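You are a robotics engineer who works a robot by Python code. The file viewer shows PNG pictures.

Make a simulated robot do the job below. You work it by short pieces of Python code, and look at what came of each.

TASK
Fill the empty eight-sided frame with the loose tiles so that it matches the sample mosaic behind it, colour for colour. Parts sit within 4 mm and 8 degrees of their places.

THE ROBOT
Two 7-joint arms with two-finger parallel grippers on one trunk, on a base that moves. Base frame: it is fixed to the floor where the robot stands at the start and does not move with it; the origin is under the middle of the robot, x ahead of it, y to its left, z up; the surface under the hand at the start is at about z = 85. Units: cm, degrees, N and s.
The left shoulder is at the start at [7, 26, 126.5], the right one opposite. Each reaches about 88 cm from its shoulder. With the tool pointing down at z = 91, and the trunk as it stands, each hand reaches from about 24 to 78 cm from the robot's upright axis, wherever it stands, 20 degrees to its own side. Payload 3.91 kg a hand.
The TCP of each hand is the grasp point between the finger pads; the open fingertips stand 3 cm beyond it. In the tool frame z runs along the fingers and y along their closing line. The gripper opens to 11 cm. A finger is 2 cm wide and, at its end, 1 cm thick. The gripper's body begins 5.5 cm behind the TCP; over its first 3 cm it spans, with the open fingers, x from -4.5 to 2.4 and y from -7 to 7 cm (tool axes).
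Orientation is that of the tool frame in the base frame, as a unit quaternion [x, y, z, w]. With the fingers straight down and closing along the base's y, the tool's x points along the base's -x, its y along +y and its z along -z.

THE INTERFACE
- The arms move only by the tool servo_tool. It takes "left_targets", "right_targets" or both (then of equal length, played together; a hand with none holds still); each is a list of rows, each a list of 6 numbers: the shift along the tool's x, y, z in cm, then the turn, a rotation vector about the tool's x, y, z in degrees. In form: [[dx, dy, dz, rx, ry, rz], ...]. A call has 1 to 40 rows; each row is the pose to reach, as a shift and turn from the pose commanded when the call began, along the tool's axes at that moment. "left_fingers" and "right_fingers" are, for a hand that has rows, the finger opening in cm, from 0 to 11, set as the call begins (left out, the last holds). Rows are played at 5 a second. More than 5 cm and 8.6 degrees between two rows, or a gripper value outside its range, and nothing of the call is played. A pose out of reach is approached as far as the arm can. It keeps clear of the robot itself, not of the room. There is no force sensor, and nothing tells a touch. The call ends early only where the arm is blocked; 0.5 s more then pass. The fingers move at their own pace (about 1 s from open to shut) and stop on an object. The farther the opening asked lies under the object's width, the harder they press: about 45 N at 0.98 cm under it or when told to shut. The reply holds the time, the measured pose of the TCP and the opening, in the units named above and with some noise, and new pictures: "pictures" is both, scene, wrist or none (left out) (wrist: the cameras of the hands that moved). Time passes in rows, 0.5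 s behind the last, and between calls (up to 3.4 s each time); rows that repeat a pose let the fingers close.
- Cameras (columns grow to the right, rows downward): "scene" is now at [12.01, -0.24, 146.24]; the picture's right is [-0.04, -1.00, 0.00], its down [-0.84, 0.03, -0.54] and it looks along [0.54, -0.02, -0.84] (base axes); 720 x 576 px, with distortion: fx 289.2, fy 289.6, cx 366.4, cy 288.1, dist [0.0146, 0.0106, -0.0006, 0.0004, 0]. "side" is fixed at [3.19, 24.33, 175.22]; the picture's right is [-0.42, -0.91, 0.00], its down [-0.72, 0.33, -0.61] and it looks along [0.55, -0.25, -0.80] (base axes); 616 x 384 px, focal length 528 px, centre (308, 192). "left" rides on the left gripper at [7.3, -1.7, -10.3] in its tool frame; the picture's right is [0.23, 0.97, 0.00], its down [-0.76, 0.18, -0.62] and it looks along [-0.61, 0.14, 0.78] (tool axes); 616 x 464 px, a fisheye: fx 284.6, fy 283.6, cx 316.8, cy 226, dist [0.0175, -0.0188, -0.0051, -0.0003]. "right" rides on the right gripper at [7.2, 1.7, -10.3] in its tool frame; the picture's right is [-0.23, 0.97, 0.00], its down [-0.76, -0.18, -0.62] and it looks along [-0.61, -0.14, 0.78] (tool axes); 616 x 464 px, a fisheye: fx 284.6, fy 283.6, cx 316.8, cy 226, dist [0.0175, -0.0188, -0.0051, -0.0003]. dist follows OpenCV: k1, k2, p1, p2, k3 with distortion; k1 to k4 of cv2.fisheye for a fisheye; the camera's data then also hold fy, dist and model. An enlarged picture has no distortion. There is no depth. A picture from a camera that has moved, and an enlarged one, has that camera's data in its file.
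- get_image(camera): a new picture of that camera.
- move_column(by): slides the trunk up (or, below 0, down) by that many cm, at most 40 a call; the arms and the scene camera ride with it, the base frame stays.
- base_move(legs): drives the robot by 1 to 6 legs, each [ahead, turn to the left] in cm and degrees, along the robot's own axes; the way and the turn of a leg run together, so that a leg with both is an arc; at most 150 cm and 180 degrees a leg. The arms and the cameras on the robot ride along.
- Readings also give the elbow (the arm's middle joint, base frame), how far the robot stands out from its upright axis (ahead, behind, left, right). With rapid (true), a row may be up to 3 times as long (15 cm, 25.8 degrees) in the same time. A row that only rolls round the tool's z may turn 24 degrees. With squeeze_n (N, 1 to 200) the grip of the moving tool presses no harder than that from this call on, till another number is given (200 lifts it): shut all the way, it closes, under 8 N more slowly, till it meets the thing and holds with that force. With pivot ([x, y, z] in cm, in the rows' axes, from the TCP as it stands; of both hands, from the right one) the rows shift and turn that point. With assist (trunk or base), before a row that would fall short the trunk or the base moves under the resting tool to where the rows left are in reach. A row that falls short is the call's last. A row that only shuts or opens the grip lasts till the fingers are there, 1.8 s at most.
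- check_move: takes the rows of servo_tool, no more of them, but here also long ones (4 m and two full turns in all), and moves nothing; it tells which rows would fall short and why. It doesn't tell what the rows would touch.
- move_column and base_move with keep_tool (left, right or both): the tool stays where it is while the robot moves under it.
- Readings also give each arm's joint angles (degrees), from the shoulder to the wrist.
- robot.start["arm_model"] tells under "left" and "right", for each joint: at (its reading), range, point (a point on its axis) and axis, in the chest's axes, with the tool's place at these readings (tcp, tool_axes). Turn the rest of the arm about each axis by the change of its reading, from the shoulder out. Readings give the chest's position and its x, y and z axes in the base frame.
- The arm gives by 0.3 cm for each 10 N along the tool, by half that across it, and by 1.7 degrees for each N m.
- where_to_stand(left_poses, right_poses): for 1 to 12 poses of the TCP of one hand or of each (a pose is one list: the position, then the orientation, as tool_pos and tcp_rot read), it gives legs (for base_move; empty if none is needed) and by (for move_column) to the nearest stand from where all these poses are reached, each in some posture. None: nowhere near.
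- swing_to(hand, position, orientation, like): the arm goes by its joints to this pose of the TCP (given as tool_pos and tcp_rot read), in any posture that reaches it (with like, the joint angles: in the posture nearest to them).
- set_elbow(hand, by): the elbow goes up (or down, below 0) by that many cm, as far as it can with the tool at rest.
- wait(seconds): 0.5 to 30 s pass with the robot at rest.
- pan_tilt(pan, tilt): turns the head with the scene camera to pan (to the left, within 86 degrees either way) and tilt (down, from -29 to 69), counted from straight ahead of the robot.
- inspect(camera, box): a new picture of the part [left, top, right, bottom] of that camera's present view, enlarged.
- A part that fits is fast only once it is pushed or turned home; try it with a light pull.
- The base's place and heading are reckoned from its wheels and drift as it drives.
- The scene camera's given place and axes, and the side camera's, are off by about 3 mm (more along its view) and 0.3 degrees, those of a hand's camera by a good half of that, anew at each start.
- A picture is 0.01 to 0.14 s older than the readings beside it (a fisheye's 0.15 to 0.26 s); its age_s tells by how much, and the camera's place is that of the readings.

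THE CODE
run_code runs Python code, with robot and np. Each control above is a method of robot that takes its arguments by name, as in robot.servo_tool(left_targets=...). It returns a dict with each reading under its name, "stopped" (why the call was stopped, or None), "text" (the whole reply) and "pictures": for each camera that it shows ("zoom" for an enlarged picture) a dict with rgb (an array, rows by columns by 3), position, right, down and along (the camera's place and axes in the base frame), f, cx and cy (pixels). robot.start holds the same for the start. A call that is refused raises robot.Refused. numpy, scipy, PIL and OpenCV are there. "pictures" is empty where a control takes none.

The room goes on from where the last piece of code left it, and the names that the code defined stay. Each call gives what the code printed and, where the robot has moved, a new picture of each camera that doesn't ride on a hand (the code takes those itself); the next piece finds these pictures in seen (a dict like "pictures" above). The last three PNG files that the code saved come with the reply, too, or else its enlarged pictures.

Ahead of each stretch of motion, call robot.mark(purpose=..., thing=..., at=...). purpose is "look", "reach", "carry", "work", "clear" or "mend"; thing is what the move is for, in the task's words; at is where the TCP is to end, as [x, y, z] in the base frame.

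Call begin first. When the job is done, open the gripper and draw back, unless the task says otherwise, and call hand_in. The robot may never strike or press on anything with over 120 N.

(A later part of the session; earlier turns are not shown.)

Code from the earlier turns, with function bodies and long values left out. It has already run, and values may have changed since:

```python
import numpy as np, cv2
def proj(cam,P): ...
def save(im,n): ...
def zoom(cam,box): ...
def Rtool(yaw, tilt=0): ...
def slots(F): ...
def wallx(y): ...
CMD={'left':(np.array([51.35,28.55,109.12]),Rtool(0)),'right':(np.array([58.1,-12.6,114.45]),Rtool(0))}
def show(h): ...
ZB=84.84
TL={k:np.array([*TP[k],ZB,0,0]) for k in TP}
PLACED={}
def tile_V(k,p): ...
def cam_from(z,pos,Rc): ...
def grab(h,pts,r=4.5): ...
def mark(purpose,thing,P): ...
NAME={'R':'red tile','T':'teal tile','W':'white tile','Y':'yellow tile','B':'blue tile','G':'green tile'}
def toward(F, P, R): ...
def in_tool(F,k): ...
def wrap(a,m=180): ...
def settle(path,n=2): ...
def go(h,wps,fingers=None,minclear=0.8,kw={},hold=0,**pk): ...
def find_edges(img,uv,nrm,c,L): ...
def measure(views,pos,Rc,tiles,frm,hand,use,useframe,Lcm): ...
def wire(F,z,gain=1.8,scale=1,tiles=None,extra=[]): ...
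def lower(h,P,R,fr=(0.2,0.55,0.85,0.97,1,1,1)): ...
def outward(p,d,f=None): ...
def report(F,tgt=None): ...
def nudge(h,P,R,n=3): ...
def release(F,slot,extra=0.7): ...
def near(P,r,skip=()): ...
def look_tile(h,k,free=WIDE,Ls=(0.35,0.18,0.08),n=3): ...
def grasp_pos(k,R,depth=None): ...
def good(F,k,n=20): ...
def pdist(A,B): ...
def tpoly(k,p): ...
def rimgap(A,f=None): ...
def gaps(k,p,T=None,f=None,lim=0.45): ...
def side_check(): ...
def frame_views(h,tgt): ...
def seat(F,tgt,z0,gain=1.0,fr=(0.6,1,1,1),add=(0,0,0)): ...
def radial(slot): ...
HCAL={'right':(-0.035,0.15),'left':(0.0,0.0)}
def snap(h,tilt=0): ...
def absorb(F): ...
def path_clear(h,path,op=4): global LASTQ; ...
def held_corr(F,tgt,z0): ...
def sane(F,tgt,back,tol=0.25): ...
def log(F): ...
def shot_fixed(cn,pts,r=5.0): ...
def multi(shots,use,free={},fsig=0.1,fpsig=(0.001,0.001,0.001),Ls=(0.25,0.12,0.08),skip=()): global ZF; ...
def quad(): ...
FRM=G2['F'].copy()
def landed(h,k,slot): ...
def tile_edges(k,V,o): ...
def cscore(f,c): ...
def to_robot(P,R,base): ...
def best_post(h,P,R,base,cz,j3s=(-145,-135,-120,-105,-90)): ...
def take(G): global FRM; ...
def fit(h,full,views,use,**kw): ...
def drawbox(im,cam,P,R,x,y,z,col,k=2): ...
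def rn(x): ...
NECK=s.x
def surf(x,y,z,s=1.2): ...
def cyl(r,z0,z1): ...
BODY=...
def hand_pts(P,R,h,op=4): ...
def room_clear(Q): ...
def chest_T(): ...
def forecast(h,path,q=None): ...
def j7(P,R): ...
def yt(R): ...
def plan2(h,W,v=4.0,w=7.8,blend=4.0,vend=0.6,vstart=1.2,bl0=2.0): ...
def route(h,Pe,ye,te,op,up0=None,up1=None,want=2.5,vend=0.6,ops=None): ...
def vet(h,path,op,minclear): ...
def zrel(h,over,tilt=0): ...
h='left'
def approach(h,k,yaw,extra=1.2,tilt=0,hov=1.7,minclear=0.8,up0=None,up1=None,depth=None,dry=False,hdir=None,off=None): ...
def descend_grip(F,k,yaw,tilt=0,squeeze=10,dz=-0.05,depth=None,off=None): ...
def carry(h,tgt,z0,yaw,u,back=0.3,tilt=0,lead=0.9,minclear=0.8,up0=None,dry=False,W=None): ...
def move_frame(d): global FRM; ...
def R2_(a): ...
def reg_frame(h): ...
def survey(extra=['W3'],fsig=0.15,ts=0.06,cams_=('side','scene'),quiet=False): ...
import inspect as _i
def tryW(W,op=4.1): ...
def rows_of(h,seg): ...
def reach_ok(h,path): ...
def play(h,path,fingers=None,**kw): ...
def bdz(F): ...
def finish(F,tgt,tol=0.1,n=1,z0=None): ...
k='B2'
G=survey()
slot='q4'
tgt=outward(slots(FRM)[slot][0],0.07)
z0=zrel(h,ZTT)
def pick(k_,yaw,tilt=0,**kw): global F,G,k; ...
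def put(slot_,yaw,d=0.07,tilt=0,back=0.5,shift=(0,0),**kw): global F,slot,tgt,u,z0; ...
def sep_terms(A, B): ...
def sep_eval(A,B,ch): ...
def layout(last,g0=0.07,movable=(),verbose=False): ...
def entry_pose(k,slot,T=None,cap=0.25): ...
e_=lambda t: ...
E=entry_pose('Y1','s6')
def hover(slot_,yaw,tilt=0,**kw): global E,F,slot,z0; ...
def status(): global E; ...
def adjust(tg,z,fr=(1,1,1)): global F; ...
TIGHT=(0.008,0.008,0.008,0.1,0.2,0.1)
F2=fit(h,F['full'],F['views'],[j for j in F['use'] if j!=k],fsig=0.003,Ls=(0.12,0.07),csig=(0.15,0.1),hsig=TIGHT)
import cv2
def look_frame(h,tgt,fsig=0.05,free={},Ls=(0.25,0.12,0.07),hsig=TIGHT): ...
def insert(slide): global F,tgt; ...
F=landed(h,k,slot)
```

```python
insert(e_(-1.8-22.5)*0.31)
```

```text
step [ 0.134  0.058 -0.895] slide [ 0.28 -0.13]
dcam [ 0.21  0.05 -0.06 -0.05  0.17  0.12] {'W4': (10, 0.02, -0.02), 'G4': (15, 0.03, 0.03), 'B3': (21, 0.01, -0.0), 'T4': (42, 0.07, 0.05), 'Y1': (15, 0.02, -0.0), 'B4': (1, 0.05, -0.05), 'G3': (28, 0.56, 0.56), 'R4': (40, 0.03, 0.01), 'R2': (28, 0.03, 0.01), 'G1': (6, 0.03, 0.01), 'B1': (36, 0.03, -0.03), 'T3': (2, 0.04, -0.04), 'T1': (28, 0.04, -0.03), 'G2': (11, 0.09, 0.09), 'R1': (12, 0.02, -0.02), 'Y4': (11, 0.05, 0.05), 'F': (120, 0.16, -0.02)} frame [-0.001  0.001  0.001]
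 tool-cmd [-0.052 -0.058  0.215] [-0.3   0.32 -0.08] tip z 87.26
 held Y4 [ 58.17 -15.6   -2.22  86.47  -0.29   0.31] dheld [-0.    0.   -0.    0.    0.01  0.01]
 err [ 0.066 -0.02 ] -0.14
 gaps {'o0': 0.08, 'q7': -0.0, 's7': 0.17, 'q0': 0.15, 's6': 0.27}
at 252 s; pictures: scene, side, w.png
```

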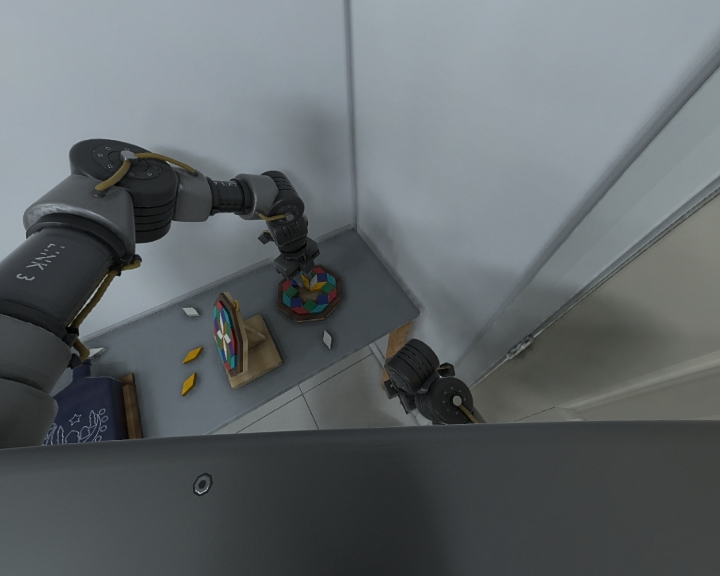

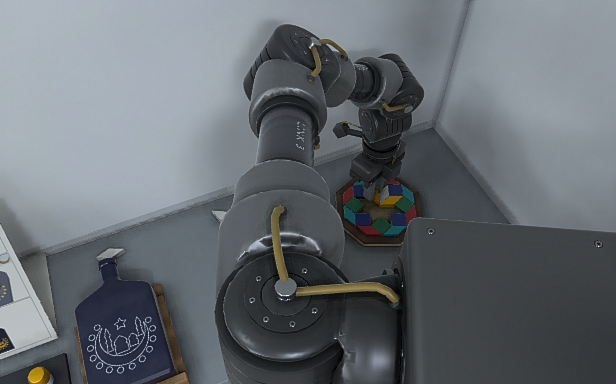

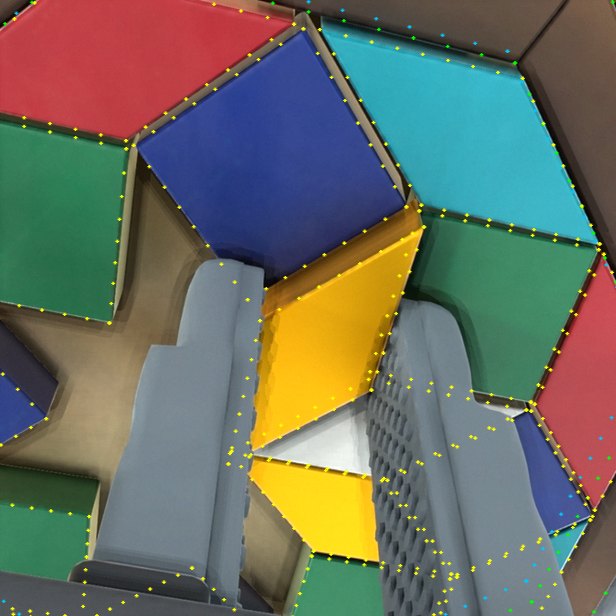

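```python
absorb(F); release(F,slot); F=landed(h,k,slot)
save(wire(F,F['views'][0]),'landed')
print(TL['W1'])
print(BODY[h].min(0),BODY[h].max(0))
for y in (-70.5,-115.5,-250.5,64.5):
  for t_ in (-10,-5,0,5,10,15):
    R=Rtool(y,t_); P=grasp_pos('W1',R,0.45); print(y,t_,room_clear(hand_pts(P,R,h,2.9)),room_clear(hand_pts(P+[0,0,3],R,h,2.9)))
pz=zoom('side',[60,225,150,295]); save(pz['rgb'],'w')
```

```text
landed Y4 [0.03 0.04 0.5 ] (24, 0.03, -0.0) vs slot [ 0.16 -0.04] {'o0': 0.05, 'q7': 0.04, 's7': 0.2, 'q0': 0.08, 's6': 0.29}
[67.29 37.52 87.   84.84  0.    0.  ]
[ -5.19878782  -5.65       -23.5       ] [ 9.6   5.65 -5.5 ]
-70.5 -10 {'back': 0.0, 'right': 69.3, 'sample': 22.9, 'flask': 0.5, 'card': 5.3} {'back': 0.0, 'right': 69.3, 'sample': 23.7, 'flask': 0.9, 'card': 5.2}
-70.5 -5 {'back': 0.4, 'right': 71.4, 'sample': 23.5, 'flask': 0.5, 'card': 4.2} {'back': 0.4, 'right': 71.4, 'sample': 24.2, 'flask': 0.9, 'card': 4.1}
-70.5 0 {'back': 0.8, 'right': 73.6, 'sample': 24.2, 'flask': 0.4, 'card': 3.1} {'back': 0.8, 'right': 73.6, 'sample': 24.8, 'flask': 0.9, 'card': 3.1}
-70.5 5 {'back': 1.1, 'right': 74.7, 'sample': 24.8, 'flask': 0.3, 'card': 1.8} {'back': 1.1, 'right': 74.7, 'sample': 25.4, 'flask': 0.8, 'card': 2.0}
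-70.5 10 {'back': 1.4, 'right': 75.6, 'sample': 25.5, 'flask': 0.2, 'card': 0.6} {'back': 1.4, 'right': 75.6, 'sample': 26.0, 'flask': 0.7, 'card': 1.0}
-70.5 15 {'back': 1.6, 'right': 76.5, 'sample': 26.2, 'flask': 0.1, 'card': 0.0} {'back': 1.6, 'right': 76.5, 'sample': 26.3, 'flask': 0.6, 'card': 0.1}
-115.5 -10 {'back': 1.5, 'right': 69.4, 'sample': 23.5, 'flask': 0.2, 'card': 4.8} {'back': 1.5, 'right': 69.4, 'sample': 24.5, 'flask': 0.7, 'card': 4.4}
-115.5 -5 {'back': 1.1, 'right': 71.5, 'sample': 24.4, 'flask': 0.3, 'card': 4.0} {'back': 1.1, 'right': 71.5, 'sample': 25.4, 'flask': 0.8, 'card': 3.3}
-115.5 0 {'back': 0.8, 'right': 73.6, 'sample': 25.3, 'flask': 0.4, 'card': 3.8} {'back': 0.8, 'right': 73.6, 'sample': 26.3, 'flask': 0.8, 'card': 2.6}
-115.5 5 {'back': 0.3, 'right': 74.7, 'sample': 26.3, 'flask': 0.5, 'card': 4.1} {'back': 0.3, 'right': 74.7, 'sample': 27.3, 'flask': 0.9, 'card': 2.7}
-115.5 10 {'back': -0.1, 'right': 75.5, 'sample': 27.3, 'flask': 0.6, 'card': 2.8} {'back': -0.1, 'right': 75.5, 'sample': 27.7, 'flask': 0.9, 'card': 3.0}
-115.5 15 {'back': -1.0, 'right': 76.2, 'sample': 27.6, 'flask': 0.7, 'card': 0.9} {'back': -1.0, 'right': 76.2, 'sample': 27.7, 'flask': 0.9, 'card': 1.4}
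-250.5 -10 {'back': 1.3, 'right': 71.9, 'sample': 25.5, 'flask': 0.2, 'card': 3.3} {'back': 1.3, 'right': 71.9, 'sample': 26.0, 'flask': 0.7, 'card': 3.7}
-250.5 -5 {'back': 0.9, 'right': 70.8, 'sample': 24.8, 'flask': 0.3, 'card': 5.1} {'back': 0.9, 'right': 70.8, 'sample': 25.4, 'flask': 0.8, 'card': 5.3}
-250.5 0 {'back': 0.5, 'right': 69.8, 'sample': 24.2, 'flask': 0.4, 'card': 6.9} {'back': 0.5, 'right': 69.8, 'sample': 24.8, 'flask': 0.9, 'card': 6.9}
-250.5 5 {'back': 0.1, 'right': 68.5, 'sample': 23.5, 'flask': 0.5, 'card': 8.4} {'back': 0.1, 'right': 68.5, 'sample': 24.2, 'flask': 0.9, 'card': 8.4}
-250.5 10 {'back': -0.4, 'right': 67.3, 'sample': 22.9, 'flask': 0.5, 'card': 10.0} {'back': -0.4, 'right': 67.3, 'sample': 23.7, 'flask': 0.9, 'card': 9.7}
-250.5 15 {'back': -0.8, 'right': 66.2, 'sample': 22.3, 'flask': 0.6, 'card': 10.1} {'back': -0.8, 'right': 66.2, 'sample': 23.1, 'flask': 0.9, 'card': 10.5}
64.5 -10 {'back': -0.1, 'right': 70.7, 'sample': 24.2, 'flask': 0.6, 'card': 2.9} {'back': -0.1, 'right': 70.7, 'sample': 25.2, 'flask': 0.9, 'card': 3.3}
64.5 -5 {'back': 0.3, 'right': 69.6, 'sample': 22.8, 'flask': 0.5, 'card': 4.9} {'back': 0.3, 'right': 69.6, 'sample': 23.9, 'flask': 0.9, 'card': 5.2}
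64.5 0 {'back': 0.8, 'right': 68.6, 'sample': 21.5, 'flask': 0.4, 'card': 6.9} {'back': 0.8, 'right': 68.6, 'sample': 22.5, 'flask': 0.8, 'card': 6.9}
64.5 5 {'back': 1.1, 'right': 67.4, 'sample': 20.2, 'flask': 0.3, 'card': 8.3} {'back': 1.1, 'right': 67.4, 'sample': 21.2, 'flask': 0.8, 'card': 8.1}
64.5 10 {'back': 1.5, 'right': 66.3, 'sample': 19.0, 'flask': 0.2, 'card': 9.0} {'back': 1.5, 'right': 66.3, 'sample': 20.0, 'flask': 0.7, 'card': 8.8}
64.5 15 {'back': 1.8, 'right': 65.2, 'sample': 17.8, 'flask': 0.0, 'card': 9.6} {'back': 1.8, 'right': 65.2, 'sample': 18.9, 'flask': 0.7, 'card': 9.5}
at 253 s; pictures: scene, side, landed.png, w.png
```

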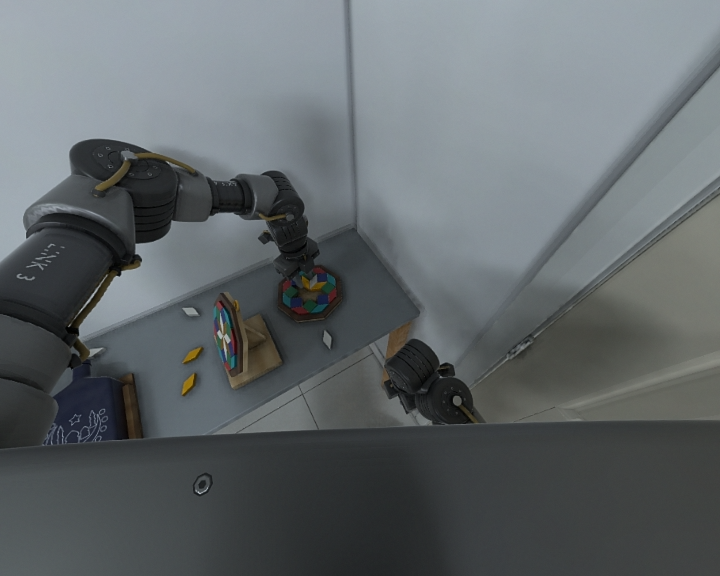

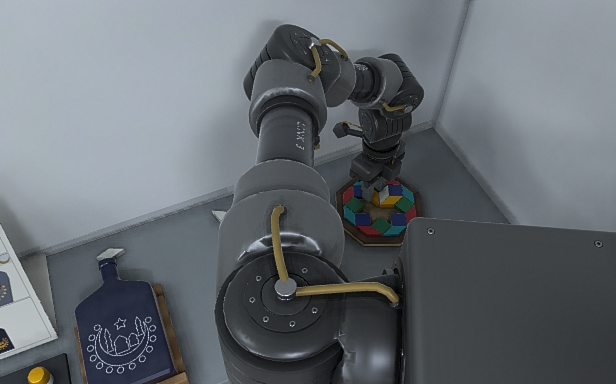

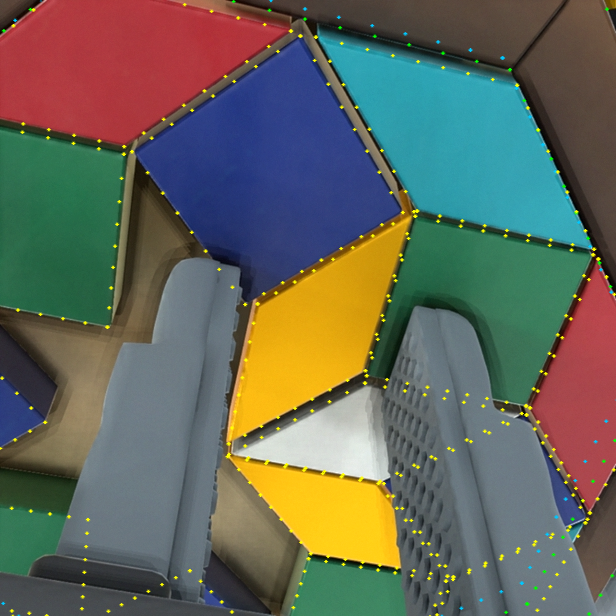

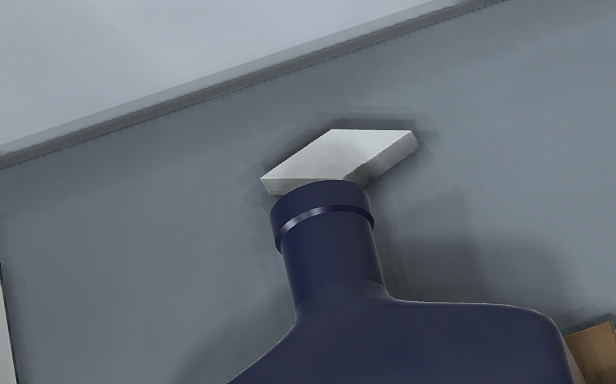

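```python
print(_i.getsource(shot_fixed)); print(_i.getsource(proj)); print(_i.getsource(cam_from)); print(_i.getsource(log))
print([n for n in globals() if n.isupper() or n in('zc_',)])
B=BODY[h]
for z0_,z1_ in((-6,-5.4),(-8.6,-6),(-11,-8.6),(-14,-11),(-18,-14),(-24,-18)):
    m=(B[:,2]>=z0_)&(B[:,2]<z1_); Q=B[m]; d=Q[:,:2]@np.array([-0.334,0.943]); print(z0_,z1_,Q[:,:2].min(0).round(1),Q[:,:2].max(0).round(1),'crit',Q[d.argmax()].round(1),d.max().round(2))
```

```text
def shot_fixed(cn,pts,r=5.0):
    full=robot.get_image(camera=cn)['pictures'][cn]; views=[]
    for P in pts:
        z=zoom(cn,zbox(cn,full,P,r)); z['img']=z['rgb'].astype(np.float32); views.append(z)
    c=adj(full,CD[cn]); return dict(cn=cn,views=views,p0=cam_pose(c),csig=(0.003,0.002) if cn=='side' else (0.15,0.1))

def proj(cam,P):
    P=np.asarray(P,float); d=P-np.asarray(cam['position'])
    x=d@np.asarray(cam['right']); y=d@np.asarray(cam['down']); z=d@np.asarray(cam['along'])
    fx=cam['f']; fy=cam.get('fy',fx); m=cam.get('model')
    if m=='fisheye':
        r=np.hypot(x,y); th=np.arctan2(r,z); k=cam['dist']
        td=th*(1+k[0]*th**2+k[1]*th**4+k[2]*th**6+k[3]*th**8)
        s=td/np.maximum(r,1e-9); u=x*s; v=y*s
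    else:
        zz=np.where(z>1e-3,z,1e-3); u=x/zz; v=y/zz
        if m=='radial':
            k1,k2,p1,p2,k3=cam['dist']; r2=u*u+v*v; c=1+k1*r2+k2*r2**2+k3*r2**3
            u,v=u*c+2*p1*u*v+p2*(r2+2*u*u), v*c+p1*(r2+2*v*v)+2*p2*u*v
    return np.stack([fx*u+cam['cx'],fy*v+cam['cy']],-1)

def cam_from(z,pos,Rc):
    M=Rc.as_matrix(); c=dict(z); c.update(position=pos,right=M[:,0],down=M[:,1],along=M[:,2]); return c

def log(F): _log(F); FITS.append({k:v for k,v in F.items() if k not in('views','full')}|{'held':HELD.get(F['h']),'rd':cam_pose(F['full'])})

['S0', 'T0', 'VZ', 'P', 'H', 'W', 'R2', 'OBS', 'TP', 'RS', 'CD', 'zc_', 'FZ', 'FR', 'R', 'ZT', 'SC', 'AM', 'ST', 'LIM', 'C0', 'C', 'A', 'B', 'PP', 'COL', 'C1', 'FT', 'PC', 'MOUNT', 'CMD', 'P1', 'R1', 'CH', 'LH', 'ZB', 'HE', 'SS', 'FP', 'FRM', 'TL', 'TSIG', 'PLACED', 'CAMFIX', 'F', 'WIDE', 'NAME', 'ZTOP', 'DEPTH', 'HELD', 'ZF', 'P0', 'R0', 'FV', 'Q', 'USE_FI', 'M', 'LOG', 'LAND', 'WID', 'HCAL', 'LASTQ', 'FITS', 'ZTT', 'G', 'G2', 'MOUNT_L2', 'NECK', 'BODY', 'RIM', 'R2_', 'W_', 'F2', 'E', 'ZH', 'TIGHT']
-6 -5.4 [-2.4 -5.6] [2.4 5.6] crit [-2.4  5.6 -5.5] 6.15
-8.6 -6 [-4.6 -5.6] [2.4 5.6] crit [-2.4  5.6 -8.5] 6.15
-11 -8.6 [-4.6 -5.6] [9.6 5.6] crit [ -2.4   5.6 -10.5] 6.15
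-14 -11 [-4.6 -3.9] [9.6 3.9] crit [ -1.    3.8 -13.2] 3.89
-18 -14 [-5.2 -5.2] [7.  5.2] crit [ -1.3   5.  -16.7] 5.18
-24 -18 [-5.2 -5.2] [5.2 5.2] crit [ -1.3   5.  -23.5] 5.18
at 253 s; pictures: none, as the robot has not moved
```

```python
print(NECK)
ims=[]
for cn,pts in (('side',[[73.5,36,85],[66,38,86.5]]),('scene',[[73.5,27,85],[66,37.5,86.5]])):
    s_=shot_fixed(cn,[np.array(p,float) for p in pts],r=5.0); pos,Rc=s_['p0']
    for z in s_['views']:
        cam=cam_from(z,pos,Rc); im=np.clip(z['rgb']*1.6,0,255).astype(np.uint8)
        def dots(Q,col):
            for p in proj(cam,np.array(Q,float)):
                if abs(p).max()<3000: cv2.circle(im,tuple((p*16).astype(int)),18,col,-1,cv2.LINE_AA,4)
        ys=np.arange(15,50,1.0)
        dots(np.c_[wallx(ys),ys,ys*0+ZB],(255,0,0)); dots(np.c_[wallx(ys)-1,ys,ys*0+ZB],(255,255,0)); dots(np.c_[wallx(ys)+1,ys,ys*0+ZB],(0,255,255))
        a=np.radians(np.arange(0,360,15)); dots(np.c_[a*0+63.75,38.19+1.7*np.cos(a),88.23+1.7*np.sin(a)],(0,255,0))
        V=tile_V('W1',TL['W1']); dots(V[:4],(255,0,255))
        ims.append(cv2.copyMakeBorder(im,0,max(0,620-im.shape[0]),0,max(0,720-im.shape[1]),cv2.BORDER_CONSTANT)[:620,:720])
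save(np.vstack([np.hstack(ims[:2]),np.hstack(ims[2:])]),'w')
```

```text
[63.71225469 38.19164701 88.23244086  1.65738182]
at 253 s; pictures: w.png
```

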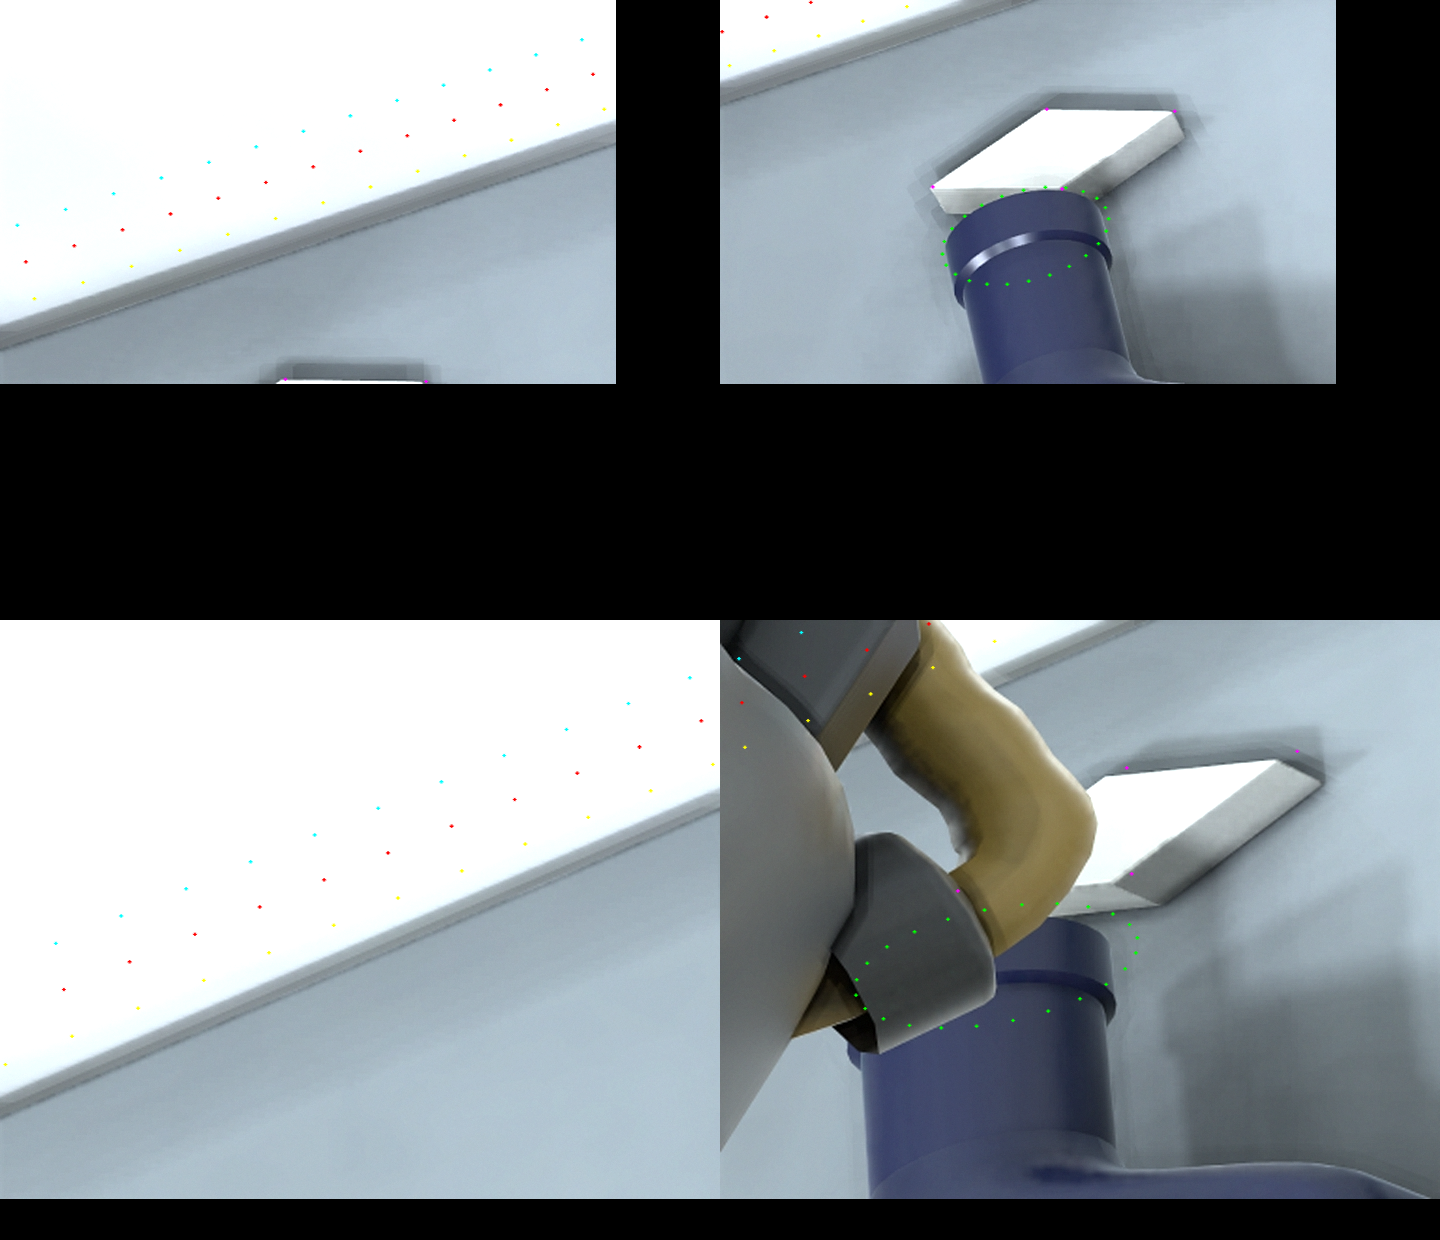

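```python
Gs=survey(quiet=True) if False else None
ims=[]; RAY={}
for cn in ('side','scene'):
    pts=[[72.9,-41.3,z] for z in (86,100,115)] if cn=='side' else [[72.9,-41.3,z] for z in (86,110,135)]
    s_=shot_fixed(cn,[np.array(p,float) for p in pts],r=5.0); pos,Rc=s_['p0']; print(cn,pos)
    row=[]
    for z in s_['views']:
        cam=cam_from(z,pos,Rc); im=np.clip((z['rgb'].astype(float)-50)*2.2,0,255).astype(np.uint8)
        def dots(Q,col):
            for p in proj(cam,np.array(Q,float)):
                if abs(p).max()<3000: cv2.circle(im,tuple((p*16).astype(int)),22,col,-1,cv2.LINE_AA,4)
        zs=np.arange(ZB,145,1.5)
        dots(np.c_[zs*0+72.9,zs*0-41.3,zs],(255,0,0)); dots(np.c_[zs*0+71.5,zs*0-41.3,zs],(255,255,0))
        ys=np.arange(-41.3,-20,1.0); dots(np.c_[wallx(ys)-1.4,ys,ys*0+ZB],(0,255,0))
        row.append(cv2.copyMakeBorder(im,0,max(0,600-im.shape[0]),0,max(0,620-im.shape[1]),cv2.BORDER_CONSTANT)[:600,:620])
    ims.append(np.hstack(row))
save(np.vstack(ims),'w')
```

```text
side [  3.43302298  24.34210575 175.05365085]
scene [ 10.04694845  -6.17145369 155.26236704]
at 253 s; pictures: w.png
```

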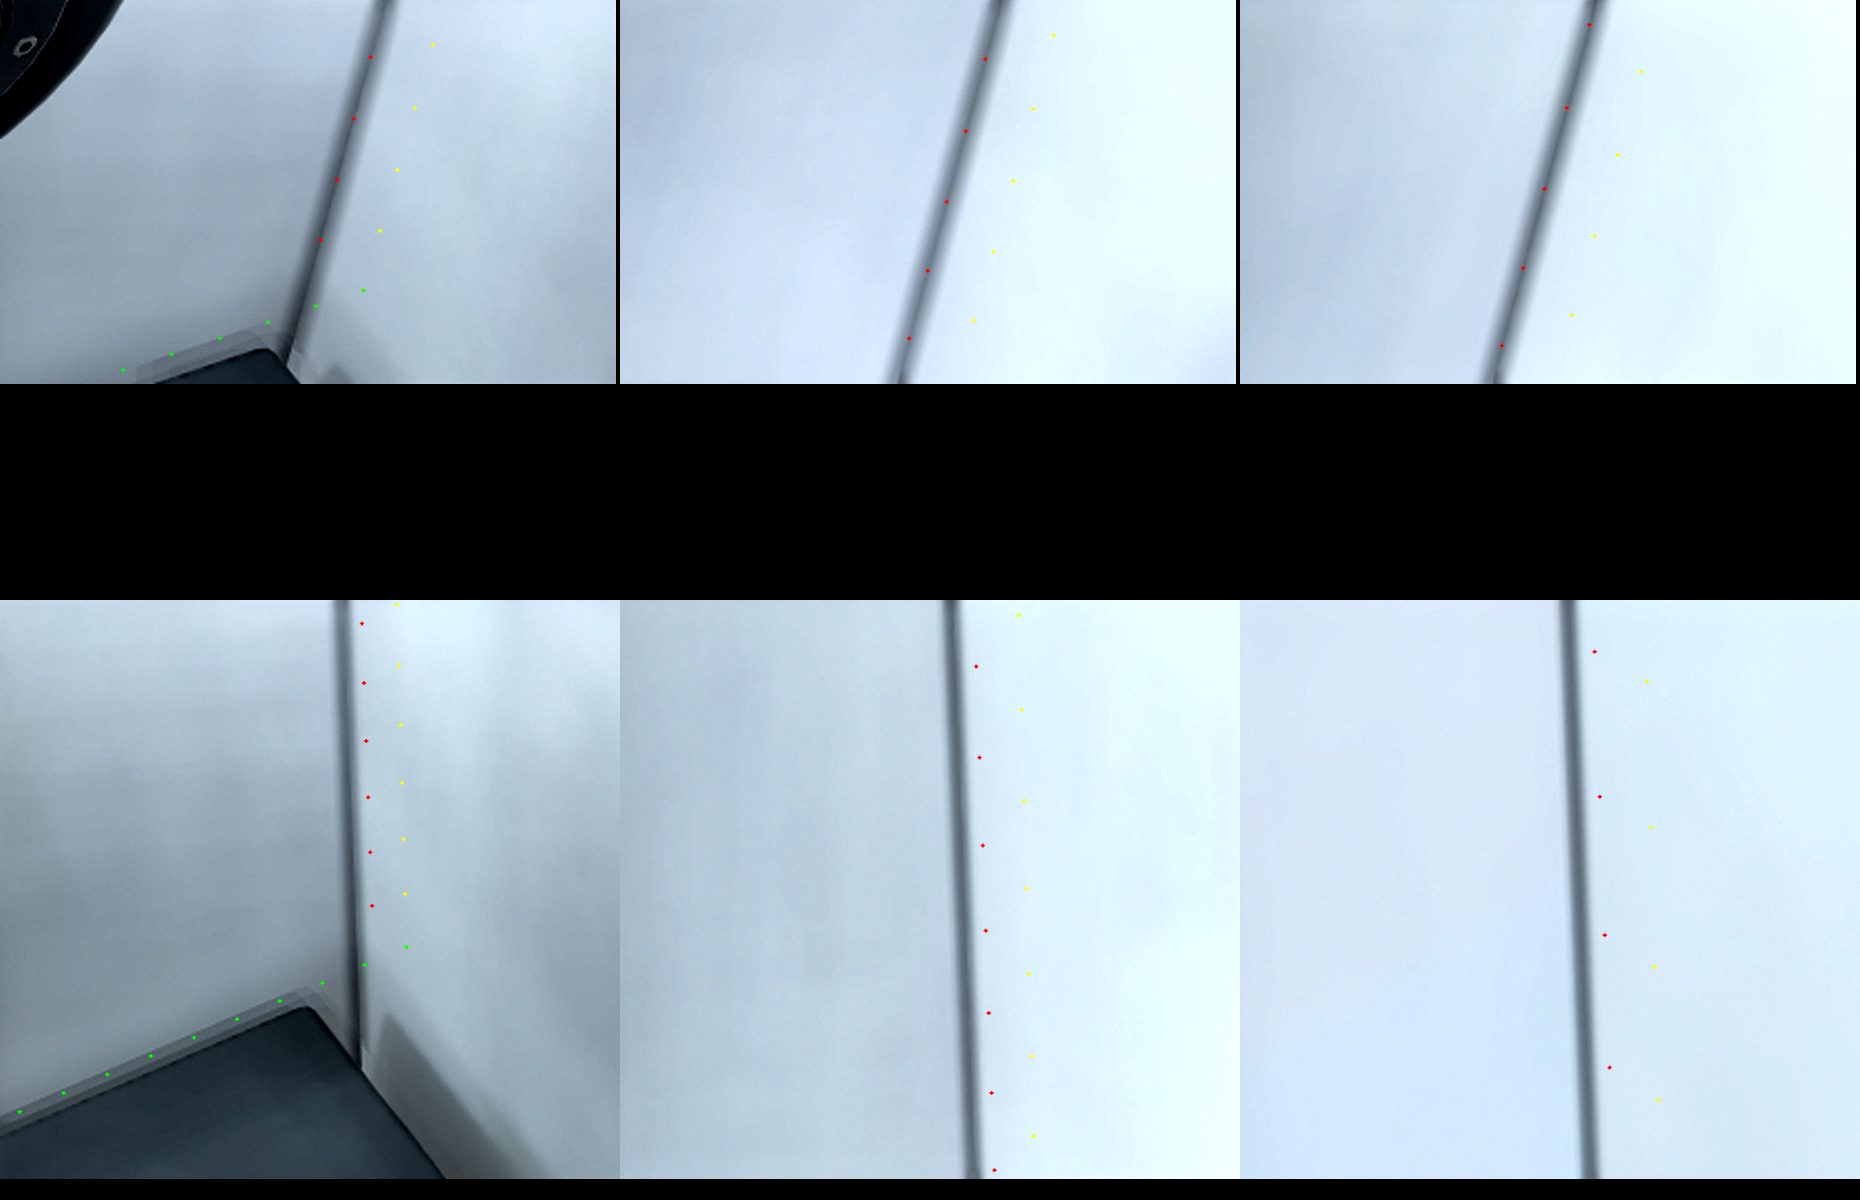

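```python
def rc2(Q):
    nk=np.hypot(np.maximum(Q[:,0]-63.72,0)+np.maximum(58-Q[:,0],0),np.maximum(np.hypot(Q[:,1]-38.19,Q[:,2]-88.23)-1.66,0)).min()
    return round(float((wallx(Q[:,1])-Q[:,0]).min()),2),round(float(nk),2),room_clear(Q)['card']
def fine_pts(P,R,op):
    L=[BODY[h]]
    for sg in(-1,1): L+=[surf((-1,1),(sg*op/2,sg*(op/2+1.0)),(1,3),.25),surf((-1,1),(sg*op/2,sg*(op/2+1.5)),(-5.5,1),.25)]
    return P+R.apply(np.concatenate(L))
for t_ in (0,3,5):
  for sh in (0,-0.25,-0.4):
    R=Rtool(-70.5,t_); off=Rtool(-70.5).apply([sh,0,0]); P=grasp_pos('W1',R,0.47)+off
    print(t_,sh,[rc2(fine_pts(P+[0,0,dz],R,2.7)) for dz in(0,1.7,4)])
t_=4; R=Rtool(-70.5,t_); OFF=Rtool(-70.5).apply([-0.25,0,0]); Pg=grasp_pos('W1',R,0.47)+OFF; Ph=Pg+[0.06,0,1.7]
P0=CMD[h][0]; y0,_=yt(CMD[h][1])
W_=[[P0[0],P0[1],94,y0,0],[63.5,4,103,-115,1.5],[65.5,30,101,-74,t_],[Ph[0]-0.15,Ph[1],97,-70.5,t_],[Ph[0],Ph[1],93.5,-70.5,t_],[*Ph,-70.5,t_]]
path=settle(plan2(h,W_,vend=0.35,bl0=1.0),2); vet(h,path,2.7,0.3)
for p,R_ in path[-12:]: print(p.round(2),np.round(yt(R_),1),rc2(fine_pts(p,R_,2.7)))
```

```text
0 0 [(0.84, 0.55, 3.1), (0.84, 0.55, 3.1), (0.84, 1.02, 3.1)]
0 -0.25 [(0.75, 0.63, 3.3), (0.75, 0.63, 3.3), (0.75, 1.1, 3.3)]
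0 -0.4 [(0.7, 0.68, 3.4), (0.7, 0.68, 3.4), (0.7, 1.15, 3.4)]
3 0 [(1.0, 0.48, 2.3), (1.0, 0.51, 2.4), (1.0, 1.02, 2.5)]
3 -0.25 [(0.91, 0.56, 2.5), (0.91, 0.59, 2.6), (0.91, 1.1, 2.7)]
3 -0.4 [(0.86, 0.61, 2.7), (0.86, 0.64, 2.7), (0.86, 1.15, 2.8)]
5 0 [(1.1, 0.43, 1.8), (1.1, 0.48, 1.9), (1.1, 1.01, 2.1)]
5 -0.25 [(1.01, 0.51, 2.0), (1.01, 0.56, 2.1), (1.01, 1.1, 2.3)]
5 -0.4 [(0.96, 0.56, 2.2), (0.96, 0.62, 2.3), (0.96, 1.16, 2.4)]
23 rows {'back': 0.9, 'right': 19.5, 'sample': 4.3, 'flask': 0.6, 'card': 2.4, 'elbow': 38.3, 'j5': 2.8, 'fore': 7.5} q [  80.   72. -122.   72.  -46.   12.   53.]
[ 64.75  20.23 101.75] [-89.4   3.1] (3.52, 18.43, 19.7)
[ 65.05  24.17 101.45] [-83.2   3.4] (3.11, 15.1, 16.1)
[ 65.39  28.1  101.04] [-77.3   3.8] (2.74, 11.95, 12.6)
[65.95 31.84 99.92] [-73.4   4. ] (2.22, 8.86, 9.2)
[66.64 34.97 98.3 ] [-71.7   4. ] (1.58, 6.05, 6.0)
[67.17 37.15 96.34] [-70.7   4. ] (1.09, 3.64, 3.5)
[67.34 37.48 94.  ] [-70.5   4. ] (0.92, 1.62, 2.6)
[67.36 37.48 92.18] [-70.5   4. ] (0.9, 1.15, 2.5)
[67.36 37.48 90.95] [-70.5   4. ] (0.9, 0.67, 2.4)
[67.36 37.48 90.3 ] [-70.5   4. ] (0.9, 0.64, 2.4)
[67.36 37.48 90.3 ] [-70.5   4. ] (0.9, 0.64, 2.4)
[67.36 37.48 90.3 ] [-70.5   4. ] (0.9, 0.64, 2.4)
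at 253 s; pictures: scene, side
```

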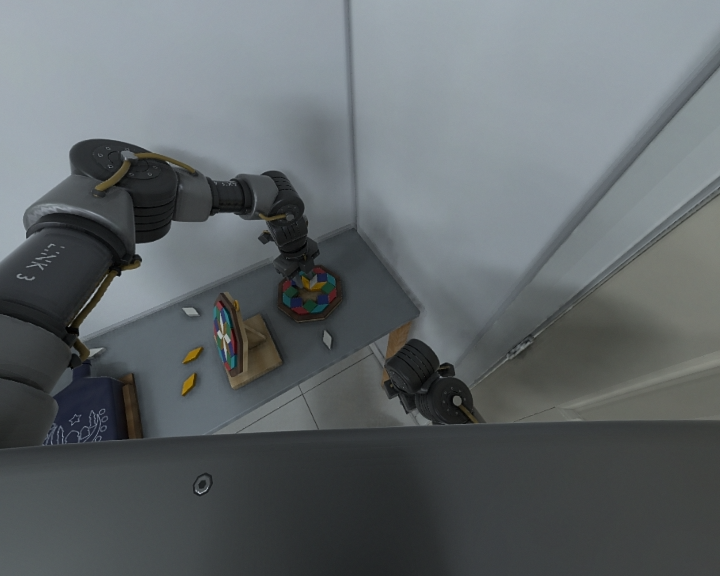

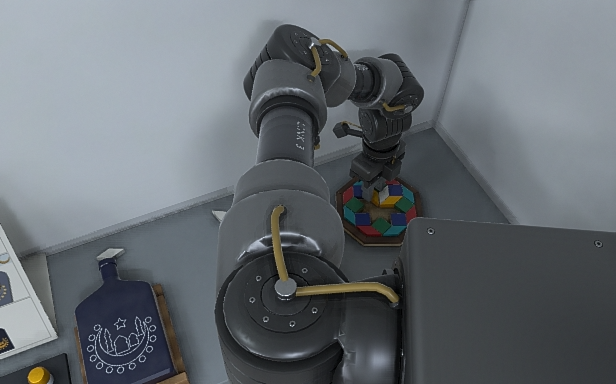

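```python
k='W1'; Ph=Pg+[0.0,0,4.9]
W_=[[P0[0],P0[1],94,y0,0],[63.5,4,103,-115,1.5],[65.5,30,101,-74,t_],[Ph[0]-0.2,Ph[1],96.5,-70.5,t_],[*Ph,-70.5,t_]]
path=settle(plan2(h,W_,vend=0.35,bl0=1.0),2); vet(h,path,2.74,0.8)
mark('reach',NAME['W'],Pg); play(h,path); show(h)
F=look_tile(h,k); report(F); print(' tile moved',(F['T'][k]-TL[k])[:3].round(2)); log(F)
print('clear now',rc2(fine_pts(*F['tool'],2.74)))
full,vs=grab(h,[np.array([65.5,37.6,87.0])],r=5.0); z=vs[0]; im=wire(F,z,gain=1.5); cam=cam_from(z,F['pos'],F['Rc'])
a=np.radians(np.arange(0,360,10))
for p in proj(cam,np.c_[a*0+63.72,38.19+1.66*np.cos(a),88.23+1.66*np.sin(a)]): cv2.circle(im,tuple((p*16).astype(int)),18,(0,255,0),-1,cv2.LINE_AA,4)
save(im,'w'); save(full['rgb'],'full')
```

```text
22 rows {'back': 1.0, 'right': 19.5, 'sample': 4.3, 'flask': 1.2, 'card': 2.6, 'elbow': 38.3, 'j5': 2.8, 'fore': 9.0} q [  86.   75. -121.   75.  -52.   10.   52.]
t 257.3 left [67.13 37.45 93.5 ] err [-0.17 -0.03 -0.  ] [0.11 0.13 0.06] open 2.7 q [83.0, 75.3, -118.0, 75.0, -52.8, 9.3, 51.9] elbow [47.09, 44.44, 132.84] chest [0.06, 0.08, 135.65] out [44.9, 28.4, 72.1, 34.0]
dcam [ 0.    0.01 -0.08  0.01 -0.01  0.  ] {'W1': (56, 0.02, 0.01)} frame [0. 0. 0.]
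 tool-cmd [-0.266 -0.039 -0.008] [ 0.01  0.02 -0.05] tip z 90.49
 tile moved [-0.08 -0.18 -0.15]
clear now (1.22, 1.07, 2.7)
at 257 s; pictures: scene, side, w.png, full.png
```

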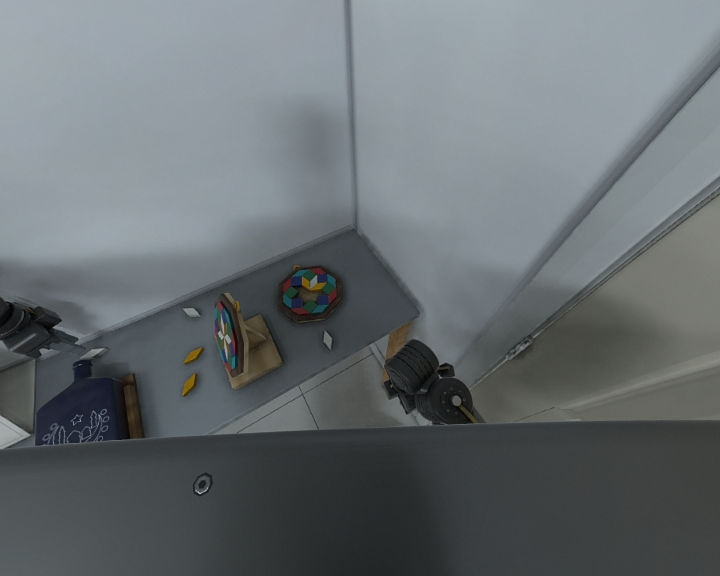

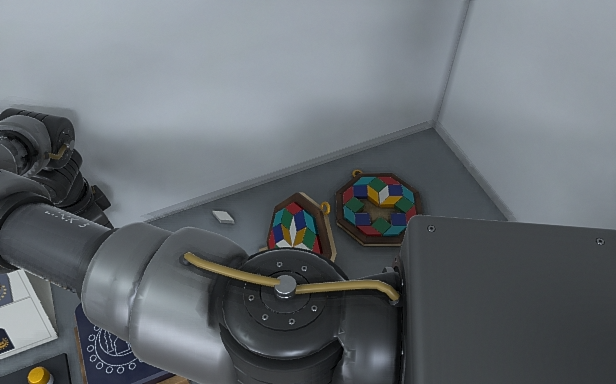

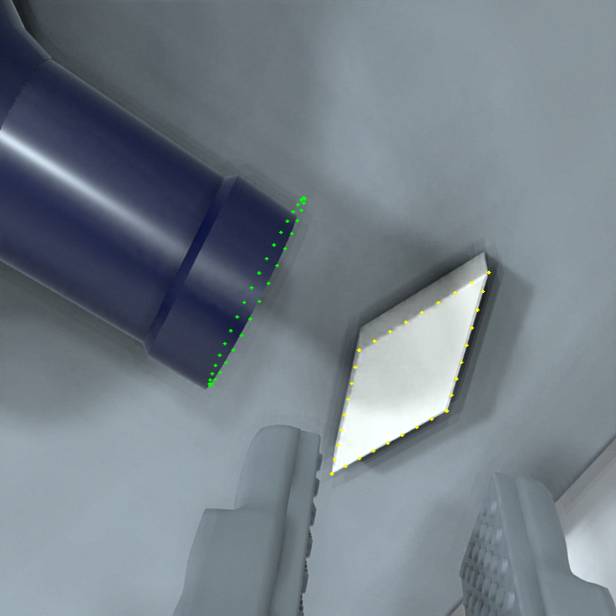

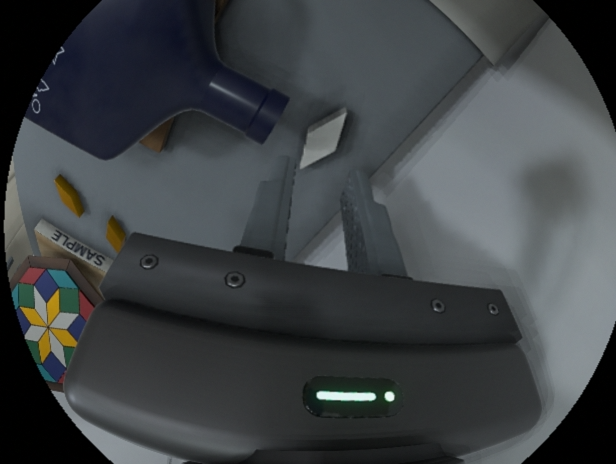

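```python
TL[k]=np.r_[F['T'][k][:3],ZB,0,0]
R=Rtool(TL[k][2]+22.5-180,t_); Pg=grasp_pos(k,R,0.47)+OFF
Pc,Rc_=toward(F,Pg+[-0.05,0,1.1],R); print((Pc-CMD[h][0]).round(2))
lower(h,Pc,Rc_,(0.15,0.45,0.75,0.95,1,1,1)); show(h)
F=look_tile(h,k); report(F); print(' tile moved',(F['T'][k]-TL[k])[:3].round(2),'in tool',in_tool(F,k)[0].round(2))
full,vs=grab(h,[np.array([65.5,37.6,87.0])],r=5.0); z=vs[0]; im=wire(F,z,gain=1.5); save(im,'w')
```

```text
[ 0.14 -0.14 -3.79]
t 258.8 left [67.4  37.34 89.68] err [-0.04 -0.   -0.03] [0.12 0.16 0.22] open 2.7 q [79.5, 71.3, -123.1, 70.8, -44.6, 12.1, 54.1] elbow [48.6, 42.57, 131.33] chest [-0.03, 0.13, 135.54] out [45.2, 28.4, 72.1, 34.0]
dcam [-0.   -0.   -0.06  0.01 -0.   -0.  ] {'W1': (45, 0.01, 0.01)} frame [0. 0. 0.]
 tool-cmd [-0.093  0.014 -0.009] [0.1  0.08 0.09] tip z 86.70
 tile moved [0.03 0.05 0.05] in tool [ 0.36 -0.09  4.28]
at 259 s; pictures: scene, side, w.png
```

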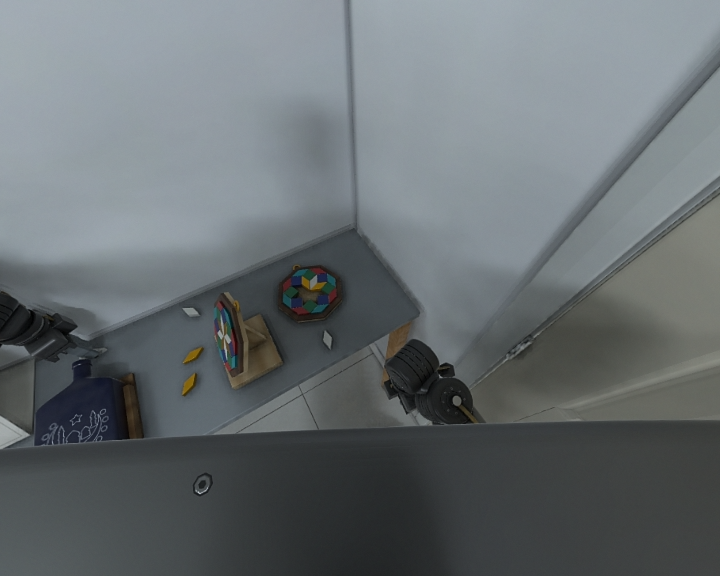

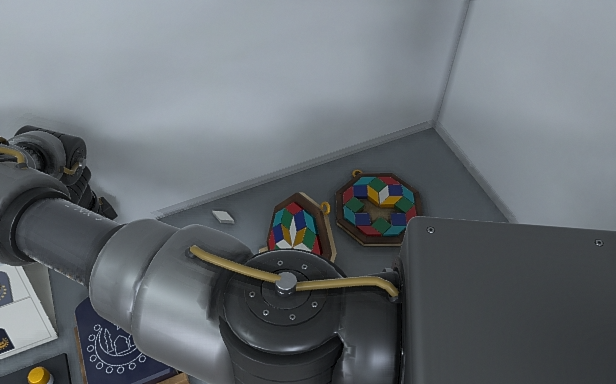

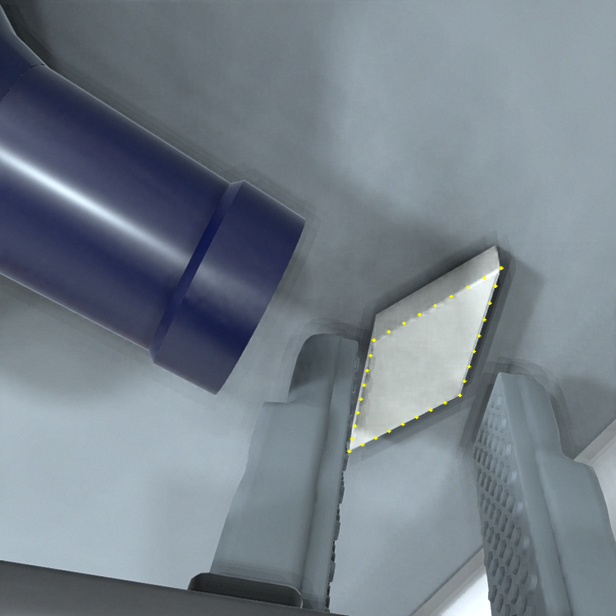

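```python
F=descend_grip(F,k,-70.5,tilt=t_,dz=bdz(F),depth=0.47,off=OFF); snap(h,t_)
G=survey()
save(wire(F,F['views'][0],gain=1.5),'w')
```

```text
t 260.9 left [67.25 37.25 88.75] err [-0.1  -0.09  0.13] [ 0.02 -0.06  0.32] open 1.99 q [77.4, 70.8, -122.7, 70.2, -42.5, 12.2, 54.5] elbow [48.78, 42.28, 130.75] chest [-0.03, 0.15, 135.54] out [45.1, 28.4, 72.0, 34.0]
dcam [ 0.    0.03 -0.07  0.01  0.    0.  ] {'W1': (31, 0.02, 0.01)} frame [0. 0. 0.]
 tool-cmd [-0.14  -0.016  0.01 ] [-0.14 -0.09  0.04] tip z 85.63
 in hand [0.254 0.027 3.209] [157.56  -0.09   0.28] depth 0.45
frame moved [-0.001  0.001  0.005] now [ 55.28 -15.43  -1.83] cams [ 0.   -0.    0.   -0.   -0.   -0.   -0.09 -0.07  0.04 -0.03  0.01 -0.14] F (299, 0.09, -0.01)
  o5 R3 (69, 0.04, -0.01) [-0.1  -0.04] -0.2 {'o6': 0.22, 'o4': 0.16, 'q5': 0.1, 'q4': 0.15, 'rim4': -0.03, 'rim5': -0.01}
  o6 T3 (59, 0.03, 0.01) [-0.01 -0.08] 0.1 {'o5': 0.22, 'o7': 0.18, 'q6': 0.06, 'q5': 0.12, 's6': 0.16, 'rim5': 0.0, 'rim6': 0.01}
  o7 R4 (56, 0.03, -0.0) [ 0.04 -0.06] -0.1 {'o6': 0.18, 'o0': 0.16, 'q6': 0.11, 'q7': 0.1, 's7': 0.18, 'rim6': 0.01, 'rim7': 0.02}
  o0 T4 (57, 0.03, -0.0) [ 0.05 -0.04] -0.0 {'o7': 0.16, 'q7': 0.09, 'o1': 0.28, 'q0': 0.18, 's0': 0.08, 'rim0': 0.05, 'rim7': 0.02}
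  q6 B4 (56, 0.03, 0.02) [-0.01 -0.1 ] -0.0 {'o6': 0.06, 'o7': 0.11, 'q7': 0.19, 's7': 0.07, 'q5': 0.18, 's6': 0.11, 'rim6': 0.01}
  q7 G4 (57, 0.02, 0.0) [ 0.04 -0.04] 0.1 {'o7': 0.1, 'o0': 0.09, 'q6': 0.19, 's7': 0.18, 'q0': 0.22, 's0': 0.07, 'rim7': 0.05}
  s7 W4 (88, 0.07, -0.02) [-0.03 -0.11] -0.0 {'o7': 0.18, 'q6': 0.07, 'q7': 0.18, 's6': 0.06, 's0': 0.24}
  o1 R2 (64, 0.06, -0.04) [-0.03  0.13] 0.1 {'o0': 0.28, 'o2': 0.13, 'q0': 0.14, 'q1': 0.12, 'rim0': 0.06, 'rim1': -0.02}
  o2 T1 (57, 0.02, -0.01) [-0.02  0.11] -0.2 {'o1': 0.13, 'o3': 0.21, 'q2': 0.12, 'q1': 0.15, 'rim1': -0.01, 'rim2': -0.04}
  o4 T2 (56, 0.02, 0.0) [-0.11 -0.02] 0.1 {'o5': 0.16, 'o3': 0.23, 'q4': 0.07, 'q3': 0.13, 'rim3': -0.02, 'rim4': -0.03}
  o3 R1 (56, 0.02, 0.01) [-0.06  0.06] 0.4 {'o2': 0.21, 'o4': 0.23, 'q3': 0.1, 'q2': 0.09, 'rim2': -0.01, 'rim3': 0.0}
  q5 G1 (80, 0.04, 0.03) [-0.07 -0.06] -0.1 {'o5': 0.1, 'o6': 0.12, 'q6': 0.18, 'q4': 0.21, 's6': 0.13, 'rim5': 0.02}
  q4 B2 (58, 0.06, 0.03) [-0.07  0.05] 1.0 {'o5': 0.15, 'o4': 0.07, 'q5': 0.21, 'q3': 0.11, 'rim4': 0.06}
  q0 B3 (80, 0.03, 0.02) [-0.02  0.06] -0.3 {'o0': 0.18, 'q7': 0.22, 'o1': 0.14, 'q1': 0.11, 's0': 0.08, 'rim0': 0.11}
  q3 G2 (56, 0.09, 0.0) [-0.05  0.02] 1.2 {'o4': 0.13, 'o3': 0.1, 'q4': 0.11, 'q2': 0.18, 'rim3': 0.05}
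  q2 B1 (56, 0.05, -0.03) [-0.03  0.08] -0.4 {'o2': 0.12, 'o3': 0.09, 'q3': 0.18, 'q1': 0.12, 'rim2': 0.02}
  q1 G3 (80, 0.04, 0.03) [-0.03  0.03] 0.0 {'o1': 0.12, 'o2': 0.15, 'q0': 0.11, 'q2': 0.12, 'rim1': 0.09}
  s6 Y1 (88, 0.04, -0.0) [-0.03 -0.07] -0.1 {'o6': 0.16, 'q6': 0.11, 's7': 0.06, 'q5': 0.13}
  s0 Y4 (84, 0.04, -0.0) [ 0.12 -0.01] -0.1 {'o0': 0.08, 'q7': 0.07, 's7': 0.24, 'q0': 0.08}
at 261 s; pictures: scene, side, w.png
```

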